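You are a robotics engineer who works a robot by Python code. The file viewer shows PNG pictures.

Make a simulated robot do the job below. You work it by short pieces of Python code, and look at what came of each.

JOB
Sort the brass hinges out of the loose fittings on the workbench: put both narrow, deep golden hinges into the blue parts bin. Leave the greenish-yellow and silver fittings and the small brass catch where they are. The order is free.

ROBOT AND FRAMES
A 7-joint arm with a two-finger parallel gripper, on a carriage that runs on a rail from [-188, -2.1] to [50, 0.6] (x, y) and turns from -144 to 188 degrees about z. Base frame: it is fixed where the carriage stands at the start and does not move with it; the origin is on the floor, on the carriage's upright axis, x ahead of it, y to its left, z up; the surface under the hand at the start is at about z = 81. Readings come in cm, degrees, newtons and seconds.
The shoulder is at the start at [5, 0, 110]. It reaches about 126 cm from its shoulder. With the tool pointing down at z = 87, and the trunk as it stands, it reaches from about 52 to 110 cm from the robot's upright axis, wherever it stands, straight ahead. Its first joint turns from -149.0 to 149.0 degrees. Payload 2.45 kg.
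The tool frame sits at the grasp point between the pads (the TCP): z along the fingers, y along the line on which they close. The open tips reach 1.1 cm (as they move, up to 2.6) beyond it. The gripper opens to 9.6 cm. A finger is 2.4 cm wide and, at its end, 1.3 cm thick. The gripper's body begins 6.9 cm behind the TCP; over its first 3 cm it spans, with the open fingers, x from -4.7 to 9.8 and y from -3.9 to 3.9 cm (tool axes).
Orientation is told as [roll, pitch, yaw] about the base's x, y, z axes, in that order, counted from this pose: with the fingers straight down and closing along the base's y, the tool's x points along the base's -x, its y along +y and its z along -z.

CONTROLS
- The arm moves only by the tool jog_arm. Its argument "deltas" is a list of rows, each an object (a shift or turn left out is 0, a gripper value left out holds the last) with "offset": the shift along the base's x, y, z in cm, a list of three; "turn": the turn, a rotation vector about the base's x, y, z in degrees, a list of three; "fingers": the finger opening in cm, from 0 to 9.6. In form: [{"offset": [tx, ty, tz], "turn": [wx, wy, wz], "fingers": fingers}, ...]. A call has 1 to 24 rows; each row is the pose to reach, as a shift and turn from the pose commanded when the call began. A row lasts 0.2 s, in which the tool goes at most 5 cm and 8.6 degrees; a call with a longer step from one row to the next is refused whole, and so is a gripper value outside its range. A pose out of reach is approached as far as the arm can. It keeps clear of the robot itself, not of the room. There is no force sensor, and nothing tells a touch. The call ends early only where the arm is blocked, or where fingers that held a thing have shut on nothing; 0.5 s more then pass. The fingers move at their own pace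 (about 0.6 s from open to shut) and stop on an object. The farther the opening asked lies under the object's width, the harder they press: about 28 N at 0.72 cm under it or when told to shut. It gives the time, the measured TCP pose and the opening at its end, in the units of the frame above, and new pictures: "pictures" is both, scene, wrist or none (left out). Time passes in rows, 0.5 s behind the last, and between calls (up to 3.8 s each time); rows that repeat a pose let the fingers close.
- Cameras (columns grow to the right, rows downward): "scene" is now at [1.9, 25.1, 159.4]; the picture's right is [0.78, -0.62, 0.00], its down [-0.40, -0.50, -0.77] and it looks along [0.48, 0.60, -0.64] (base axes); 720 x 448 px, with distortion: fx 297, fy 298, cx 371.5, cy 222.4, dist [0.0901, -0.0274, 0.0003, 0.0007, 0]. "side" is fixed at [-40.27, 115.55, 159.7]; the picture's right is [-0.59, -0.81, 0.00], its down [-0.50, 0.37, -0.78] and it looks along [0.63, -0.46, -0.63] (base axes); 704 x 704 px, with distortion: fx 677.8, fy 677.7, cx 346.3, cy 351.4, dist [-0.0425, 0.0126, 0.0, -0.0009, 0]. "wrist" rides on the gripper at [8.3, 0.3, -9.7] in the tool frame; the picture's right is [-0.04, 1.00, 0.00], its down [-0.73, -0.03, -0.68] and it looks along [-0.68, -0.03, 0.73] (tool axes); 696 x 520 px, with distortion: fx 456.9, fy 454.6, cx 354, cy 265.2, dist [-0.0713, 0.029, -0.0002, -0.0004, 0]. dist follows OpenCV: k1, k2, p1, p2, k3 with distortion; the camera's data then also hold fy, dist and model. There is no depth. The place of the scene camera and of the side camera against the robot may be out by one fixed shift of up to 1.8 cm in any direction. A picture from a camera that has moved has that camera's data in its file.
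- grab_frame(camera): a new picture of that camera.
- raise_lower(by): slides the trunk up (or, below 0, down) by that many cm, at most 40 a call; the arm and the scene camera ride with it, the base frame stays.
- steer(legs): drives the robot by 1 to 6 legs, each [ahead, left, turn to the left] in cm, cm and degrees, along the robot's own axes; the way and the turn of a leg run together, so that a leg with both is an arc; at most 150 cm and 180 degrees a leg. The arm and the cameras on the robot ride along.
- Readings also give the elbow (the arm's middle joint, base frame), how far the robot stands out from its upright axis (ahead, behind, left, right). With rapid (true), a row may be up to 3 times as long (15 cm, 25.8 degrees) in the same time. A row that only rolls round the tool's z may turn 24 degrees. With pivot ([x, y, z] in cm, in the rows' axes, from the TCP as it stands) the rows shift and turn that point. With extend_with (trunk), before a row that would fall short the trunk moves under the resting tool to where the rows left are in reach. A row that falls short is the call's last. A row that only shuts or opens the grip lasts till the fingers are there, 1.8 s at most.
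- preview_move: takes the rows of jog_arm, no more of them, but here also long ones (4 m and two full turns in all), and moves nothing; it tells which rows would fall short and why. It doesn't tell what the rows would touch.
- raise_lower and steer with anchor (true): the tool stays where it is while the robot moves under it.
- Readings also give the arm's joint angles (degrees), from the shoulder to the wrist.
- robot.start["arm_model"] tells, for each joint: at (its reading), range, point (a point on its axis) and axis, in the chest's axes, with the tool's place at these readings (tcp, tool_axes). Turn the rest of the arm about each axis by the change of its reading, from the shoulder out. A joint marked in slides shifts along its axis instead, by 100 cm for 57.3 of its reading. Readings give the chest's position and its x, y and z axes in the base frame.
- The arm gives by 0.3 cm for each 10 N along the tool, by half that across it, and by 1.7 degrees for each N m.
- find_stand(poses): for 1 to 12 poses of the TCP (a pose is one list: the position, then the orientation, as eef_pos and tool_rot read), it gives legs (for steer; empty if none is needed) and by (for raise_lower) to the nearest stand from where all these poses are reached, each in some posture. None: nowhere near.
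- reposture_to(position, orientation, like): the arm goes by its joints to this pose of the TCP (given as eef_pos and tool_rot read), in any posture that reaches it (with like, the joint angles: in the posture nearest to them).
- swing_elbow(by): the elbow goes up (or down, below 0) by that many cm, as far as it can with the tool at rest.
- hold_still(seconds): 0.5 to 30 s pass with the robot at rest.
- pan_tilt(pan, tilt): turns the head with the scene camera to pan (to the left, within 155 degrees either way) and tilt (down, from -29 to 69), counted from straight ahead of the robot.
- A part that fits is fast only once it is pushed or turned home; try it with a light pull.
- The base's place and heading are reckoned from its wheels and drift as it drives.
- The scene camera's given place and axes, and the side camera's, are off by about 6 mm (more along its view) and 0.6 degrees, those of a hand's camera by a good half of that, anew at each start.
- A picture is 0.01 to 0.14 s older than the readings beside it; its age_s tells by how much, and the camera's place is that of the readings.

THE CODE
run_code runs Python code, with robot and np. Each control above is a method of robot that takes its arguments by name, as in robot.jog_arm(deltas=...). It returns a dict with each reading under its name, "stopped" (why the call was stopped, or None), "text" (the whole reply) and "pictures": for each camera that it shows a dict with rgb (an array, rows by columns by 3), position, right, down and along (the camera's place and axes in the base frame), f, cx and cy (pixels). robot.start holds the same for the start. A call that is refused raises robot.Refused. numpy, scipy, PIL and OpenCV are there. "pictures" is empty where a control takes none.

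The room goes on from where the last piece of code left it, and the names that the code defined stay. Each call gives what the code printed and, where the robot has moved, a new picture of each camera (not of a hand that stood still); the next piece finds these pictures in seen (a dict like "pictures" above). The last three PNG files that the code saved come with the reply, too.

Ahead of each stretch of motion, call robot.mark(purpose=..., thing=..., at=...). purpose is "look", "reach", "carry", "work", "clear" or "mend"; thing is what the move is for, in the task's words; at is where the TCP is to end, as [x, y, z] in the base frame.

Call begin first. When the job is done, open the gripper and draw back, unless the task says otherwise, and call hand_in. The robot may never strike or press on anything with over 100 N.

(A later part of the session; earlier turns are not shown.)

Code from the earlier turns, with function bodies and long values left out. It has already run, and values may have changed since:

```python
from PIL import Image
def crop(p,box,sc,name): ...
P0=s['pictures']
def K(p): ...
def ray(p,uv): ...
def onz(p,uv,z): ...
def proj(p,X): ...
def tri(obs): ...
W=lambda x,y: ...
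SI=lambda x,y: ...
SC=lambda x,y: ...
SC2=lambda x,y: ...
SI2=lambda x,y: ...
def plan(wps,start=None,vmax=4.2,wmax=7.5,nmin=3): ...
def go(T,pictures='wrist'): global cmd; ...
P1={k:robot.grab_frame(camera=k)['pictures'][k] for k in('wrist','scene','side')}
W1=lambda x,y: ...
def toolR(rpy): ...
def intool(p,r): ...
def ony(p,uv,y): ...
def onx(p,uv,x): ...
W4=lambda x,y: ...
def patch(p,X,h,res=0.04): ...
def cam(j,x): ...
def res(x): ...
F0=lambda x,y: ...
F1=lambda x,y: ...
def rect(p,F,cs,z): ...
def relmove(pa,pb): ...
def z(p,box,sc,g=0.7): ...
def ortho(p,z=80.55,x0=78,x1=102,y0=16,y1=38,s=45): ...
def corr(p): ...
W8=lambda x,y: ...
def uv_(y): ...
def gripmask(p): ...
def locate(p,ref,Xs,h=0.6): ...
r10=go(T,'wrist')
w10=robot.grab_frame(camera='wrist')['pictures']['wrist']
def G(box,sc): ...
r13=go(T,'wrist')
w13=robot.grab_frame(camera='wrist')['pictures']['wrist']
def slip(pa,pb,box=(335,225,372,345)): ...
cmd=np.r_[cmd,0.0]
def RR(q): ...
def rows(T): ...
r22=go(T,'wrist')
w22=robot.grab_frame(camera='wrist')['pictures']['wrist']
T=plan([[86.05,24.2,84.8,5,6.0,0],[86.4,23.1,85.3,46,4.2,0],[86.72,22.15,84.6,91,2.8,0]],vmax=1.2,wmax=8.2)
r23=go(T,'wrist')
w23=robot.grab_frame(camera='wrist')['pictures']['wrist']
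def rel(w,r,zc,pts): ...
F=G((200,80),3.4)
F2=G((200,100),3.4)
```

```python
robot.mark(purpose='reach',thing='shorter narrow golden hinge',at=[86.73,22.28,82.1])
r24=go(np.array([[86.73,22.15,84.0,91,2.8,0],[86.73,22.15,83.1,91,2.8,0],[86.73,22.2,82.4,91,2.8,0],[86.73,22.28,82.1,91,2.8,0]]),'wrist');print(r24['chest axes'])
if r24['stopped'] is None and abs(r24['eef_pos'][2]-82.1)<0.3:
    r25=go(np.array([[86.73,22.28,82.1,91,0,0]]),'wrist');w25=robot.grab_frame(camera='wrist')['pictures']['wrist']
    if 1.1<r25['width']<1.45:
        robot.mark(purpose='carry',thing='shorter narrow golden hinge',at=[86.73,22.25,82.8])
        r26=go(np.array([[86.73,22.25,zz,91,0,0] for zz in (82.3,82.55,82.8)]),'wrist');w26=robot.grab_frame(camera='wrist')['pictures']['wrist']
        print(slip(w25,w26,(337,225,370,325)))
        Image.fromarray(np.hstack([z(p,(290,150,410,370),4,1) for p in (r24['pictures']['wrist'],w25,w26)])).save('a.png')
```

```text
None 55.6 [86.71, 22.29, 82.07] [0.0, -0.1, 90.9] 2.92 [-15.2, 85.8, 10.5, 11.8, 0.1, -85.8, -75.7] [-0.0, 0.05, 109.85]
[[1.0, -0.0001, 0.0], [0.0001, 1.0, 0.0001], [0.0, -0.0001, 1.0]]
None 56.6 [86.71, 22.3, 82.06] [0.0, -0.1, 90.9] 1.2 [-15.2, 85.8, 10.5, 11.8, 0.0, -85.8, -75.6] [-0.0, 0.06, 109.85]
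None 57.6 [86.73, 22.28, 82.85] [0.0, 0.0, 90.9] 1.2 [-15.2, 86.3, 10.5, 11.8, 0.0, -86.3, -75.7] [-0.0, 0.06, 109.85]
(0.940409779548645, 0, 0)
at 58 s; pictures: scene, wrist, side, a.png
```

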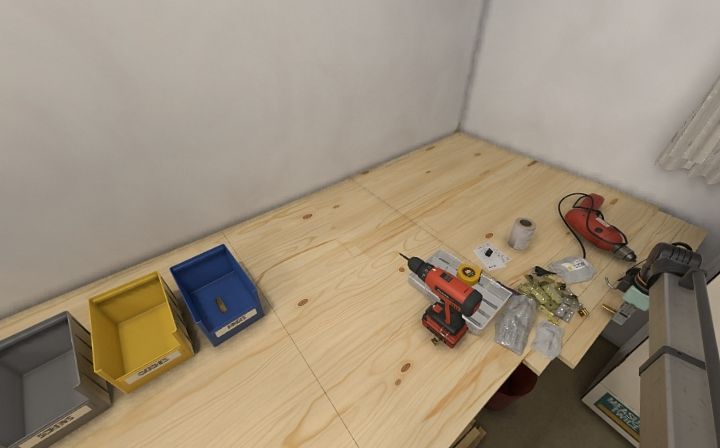

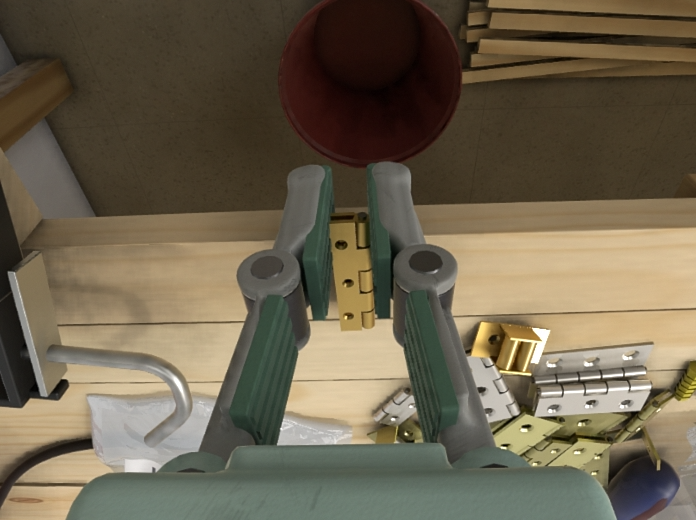

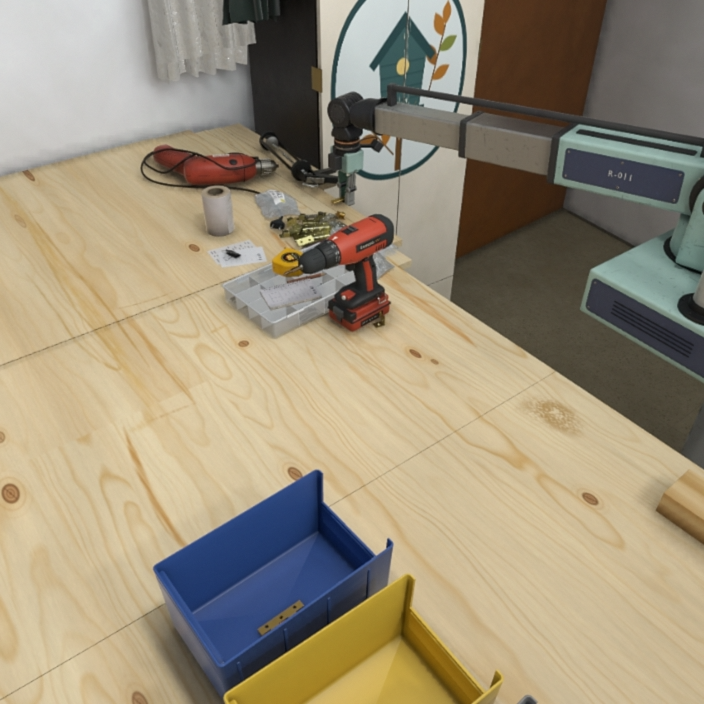

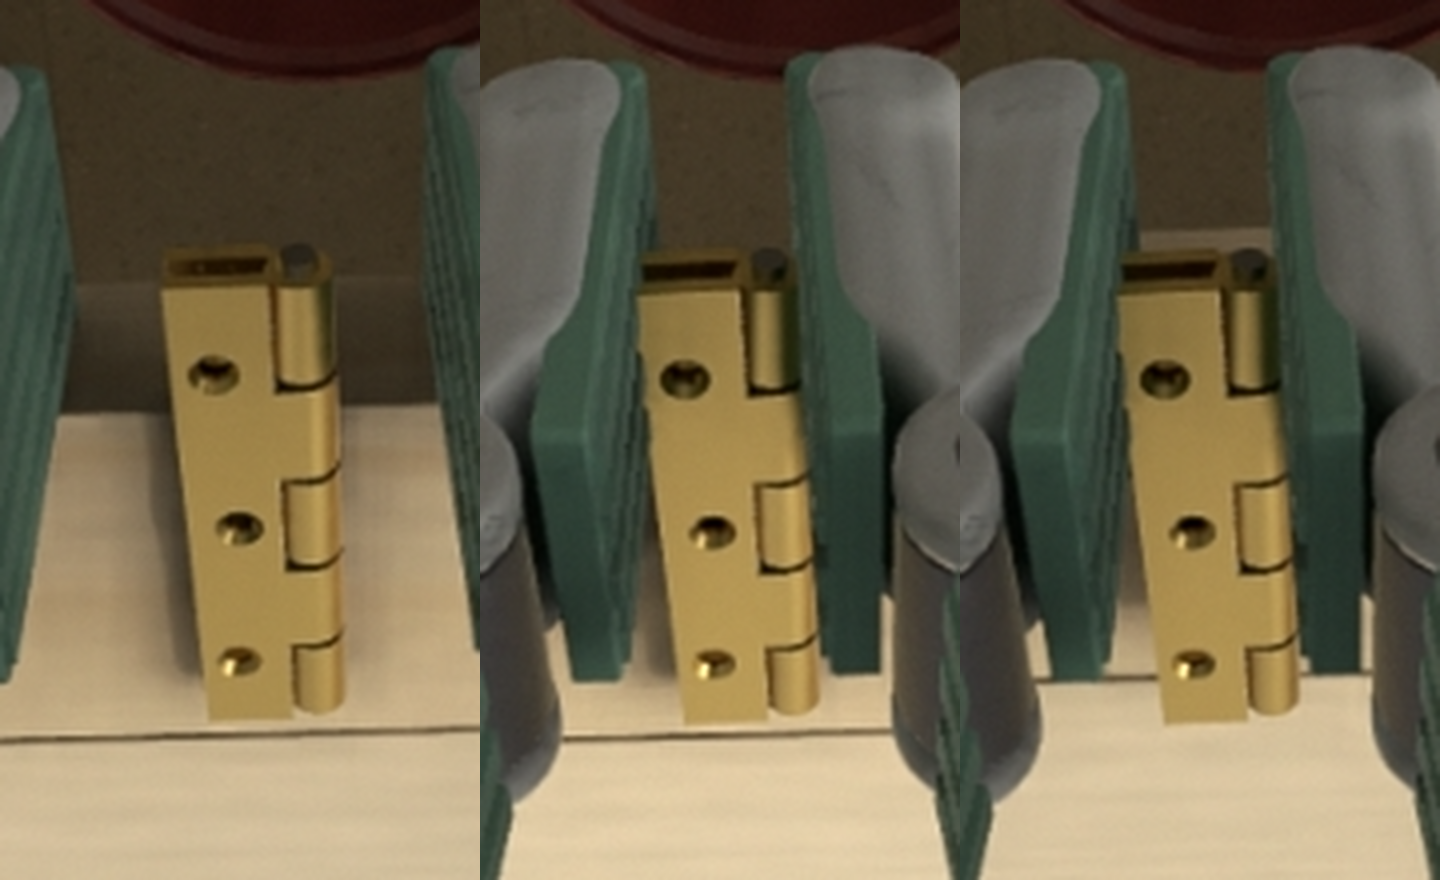

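```python
robot.mark(purpose='carry',thing='shorter narrow golden hinge',at=[2.2,95,99])
T=plan([[86.73,22.28,84.2,91,0,0],[86.6,25,88,91,0,0],[85.3,31,97.5,91,0,0],[82,38,103,91,0,0]],vmax=2.8)
r27=go(T,'wrist');sl=slip(w26,r27['pictures']['wrist'],(337,225,370,325));print(sl)
if r27['stopped'] is None and r27['width']>1.1 and abs(sl[2])<=2:
    T=plan([[55,68,108,91,0,0],[22,88,105,91.5,0,0],[2.2,95,99,92,0,0]],vmax=4.85)
    r28=go(T,'wrist');print(slip(w26,r28['pictures']['wrist'],(337,225,370,325)))
```

```text
None 60.7 [81.94, 38.05, 102.95] [0.0, -0.1, 90.9] 1.2 [-26.3, 99.7, 11.2, 12.4, 0.0, -99.7, -64.6] [-0.0, 0.06, 109.85]
(0.9312795400619507, 0, 0)
None 66.0 [2.16, 94.96, 99.08] [0.0, -0.2, 91.8] 1.2 [-91.7, 96.5, 13.7, 14.7, -0.1, -96.4, -0.2] [-0.0, 0.06, 109.85]
(0.8453463912010193, 0, 0)
at 66 s; pictures: scene, wrist, side
```

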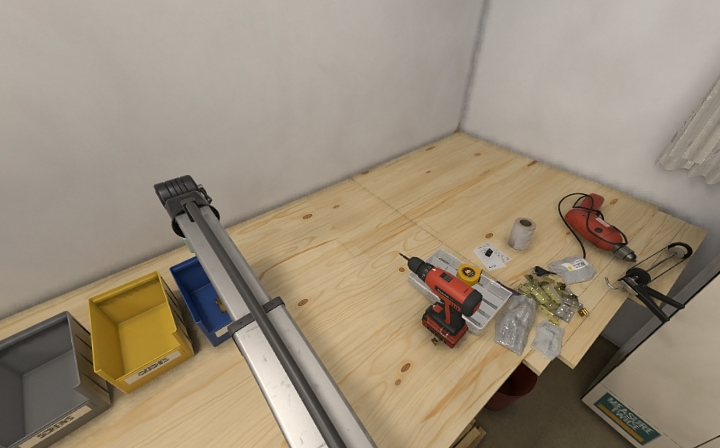

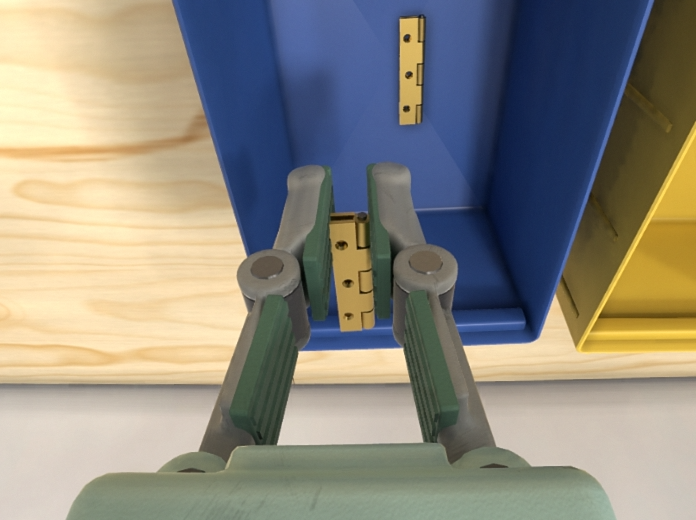

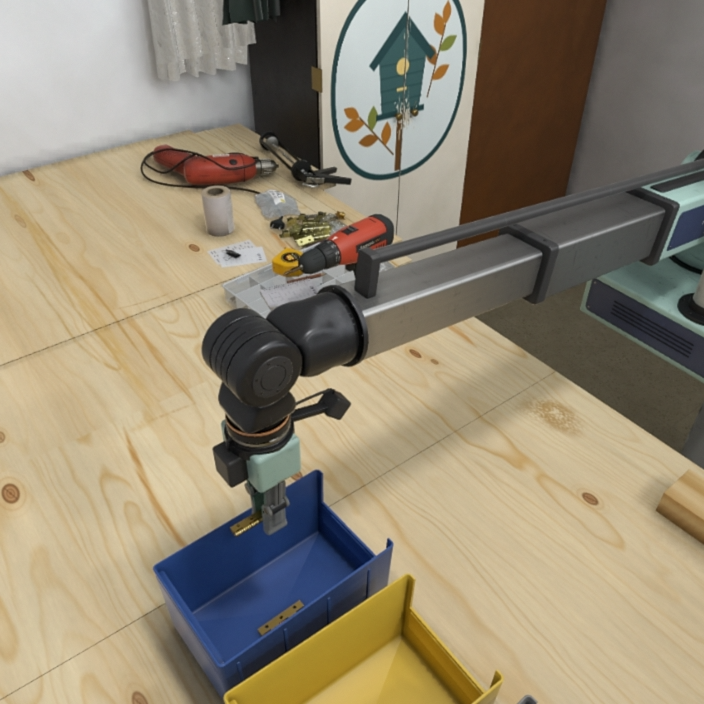

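```python
robot.mark(purpose='carry',thing='shorter narrow golden hinge',at=[2.05,94.6,84.6])
T=plan([[2.1,94.7,91,92,0,-9],[2.05,94.6,84.6,92,0,-15]],vmax=2.5)
r29=go(T,'wrist');print(r29['chest axes'])
if r29['stopped'] is None and abs(r29['eef_pos'][2]-84.6)<0.4:
    robot.mark(purpose='clear',thing='shorter narrow golden hinge',at=[2.2,93,106])
    T=plan([[2.05,94.8,92,92,2.6,-9],[2.1,94.3,99,92,4.5,-2],[2.2,93,106,92,9.6,0]],start=[*cmd[:4],2.6,cmd[5]])
    T=np.vstack([[*cmd[:4],2.6,cmd[5]],T])
    r30=go(T,'both')
    PE={k:robot.grab_frame(camera=k)['pictures'][k] for k in('scene','side')}
    crop(PE['side'],(130,450,420,704),3.4,'si.png')
    Image.fromarray(np.hstack([z(p,(480,240,650,370),4,1) for p in (P1['scene'],PE['scene'])])).save('a.png')
    Image.fromarray(np.hstack([z(p,(230,125,400,270),4,1) for p in (P0['side'],PE['side'])])).save('b.png')
```

```text
None 68.2 [2.07, 94.56, 84.7] [0.4, 14.5, 91.9] 1.2 [-91.7, 87.5, 15.0, 16.0, 0.3, -102.1, -0.1] [-0.0, 0.06, 109.85]
[[1.0, 0.0, 0.0], [0.0, 1.0, 0.0], [0.0, 0.0, 1.0]]
None 71.0 [2.09, 92.9, 106.03] [0.0, 0.1, 91.8] 9.55 [-91.8, 100.8, 13.5, 14.4, 0.0, -100.8, 0.0] [-0.0, 0.06, 109.85]
at 71 s; pictures: scene, wrist, side, si.png, a.png, b.png
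```

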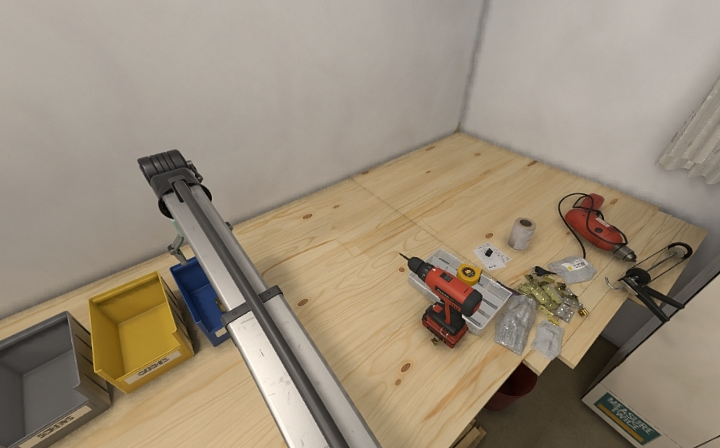

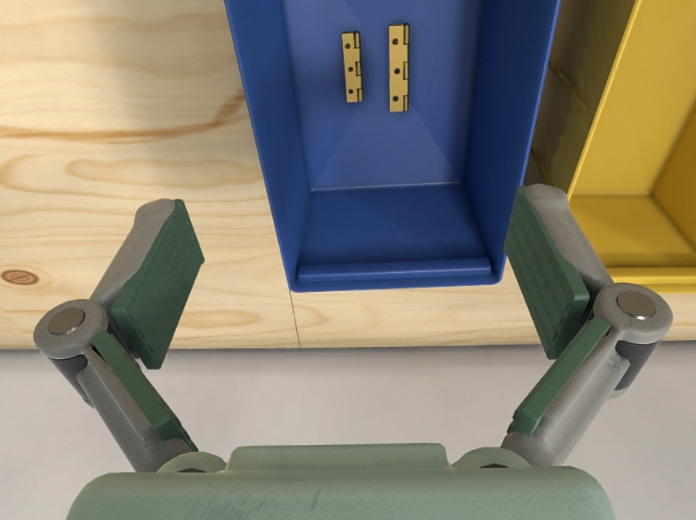

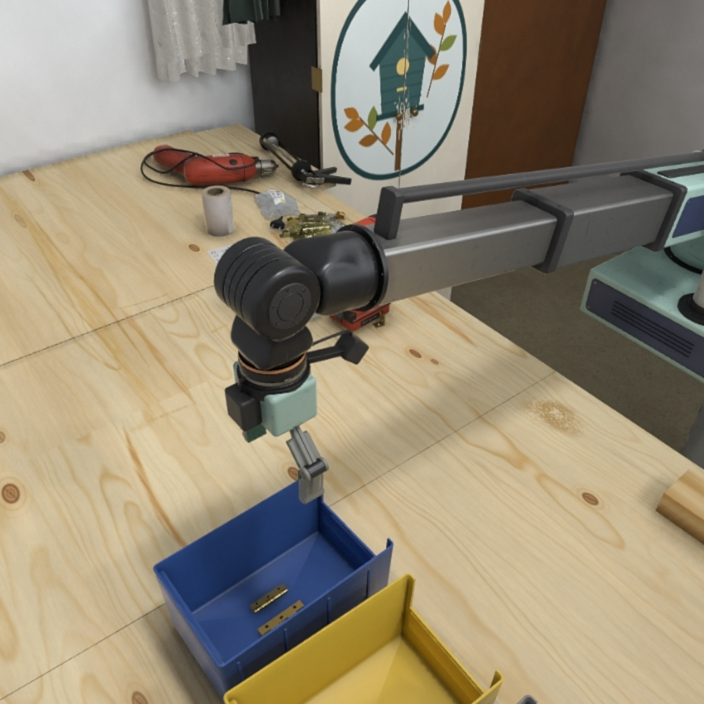

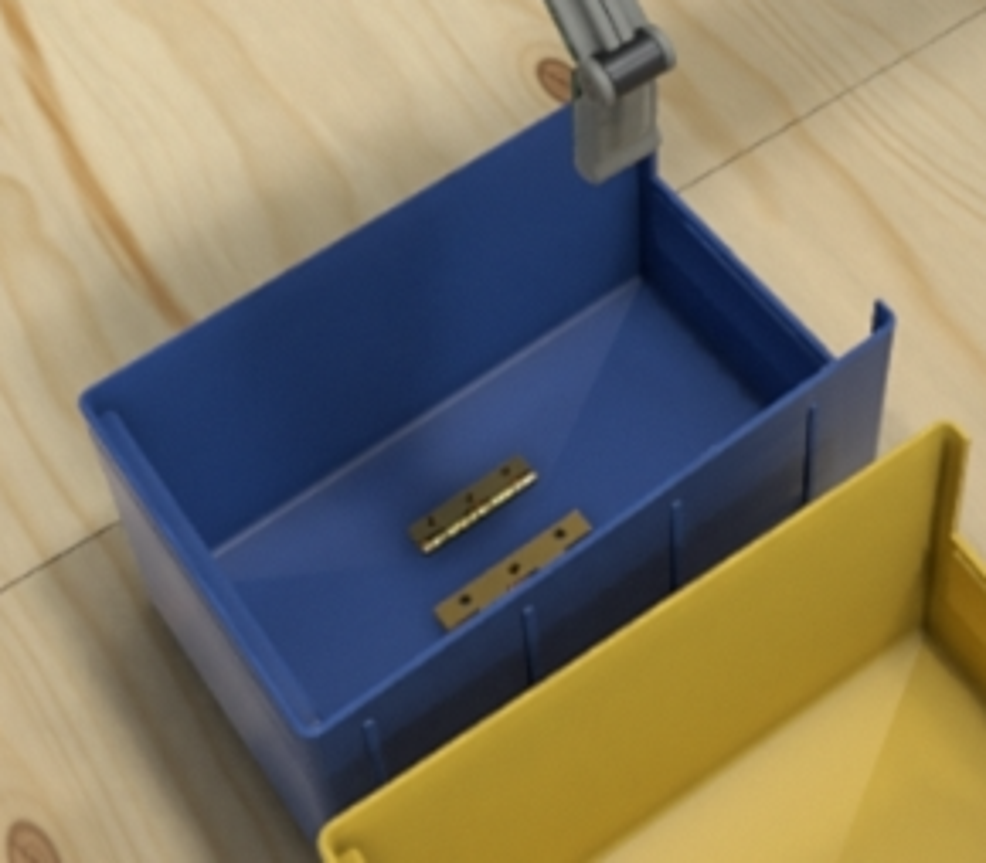

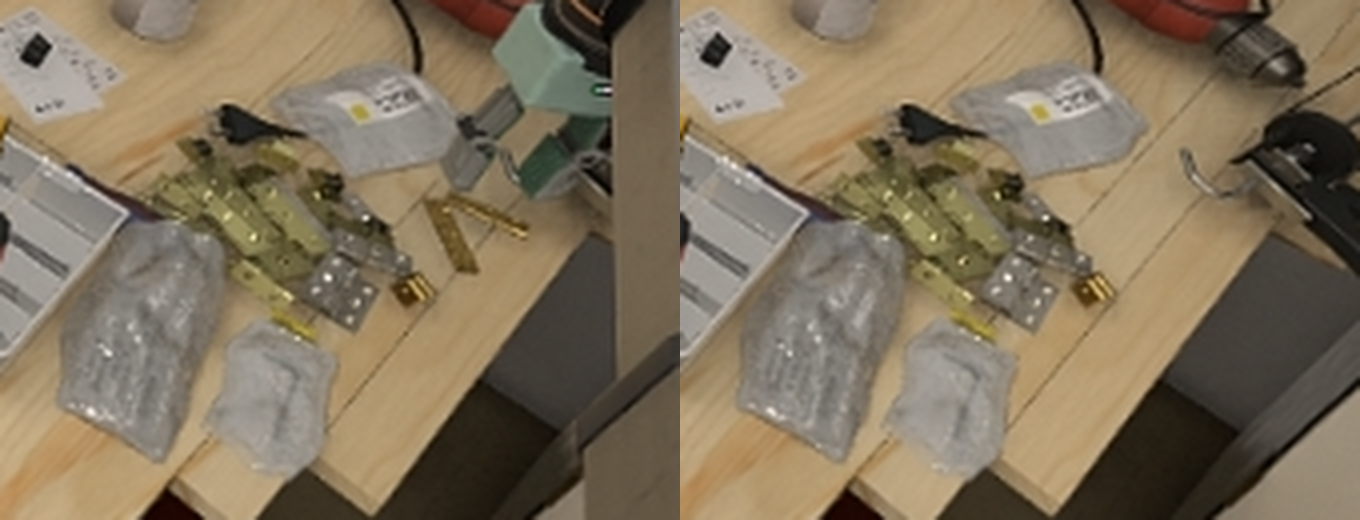

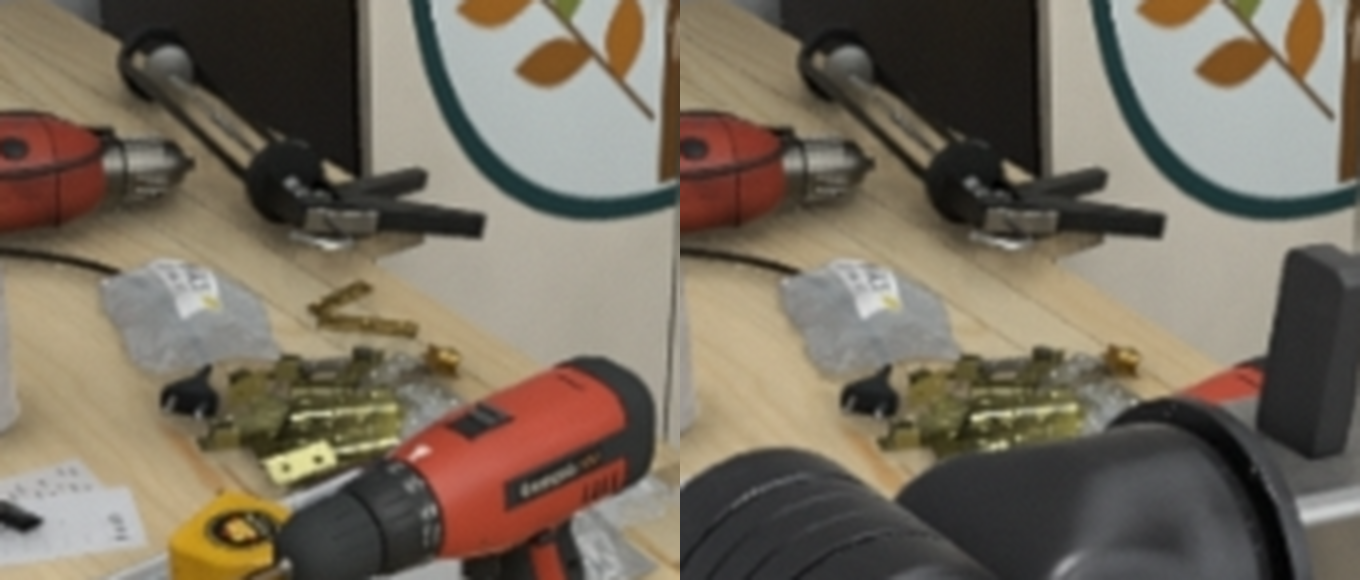

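Request:
hand_in()

```text
Handed in.
```

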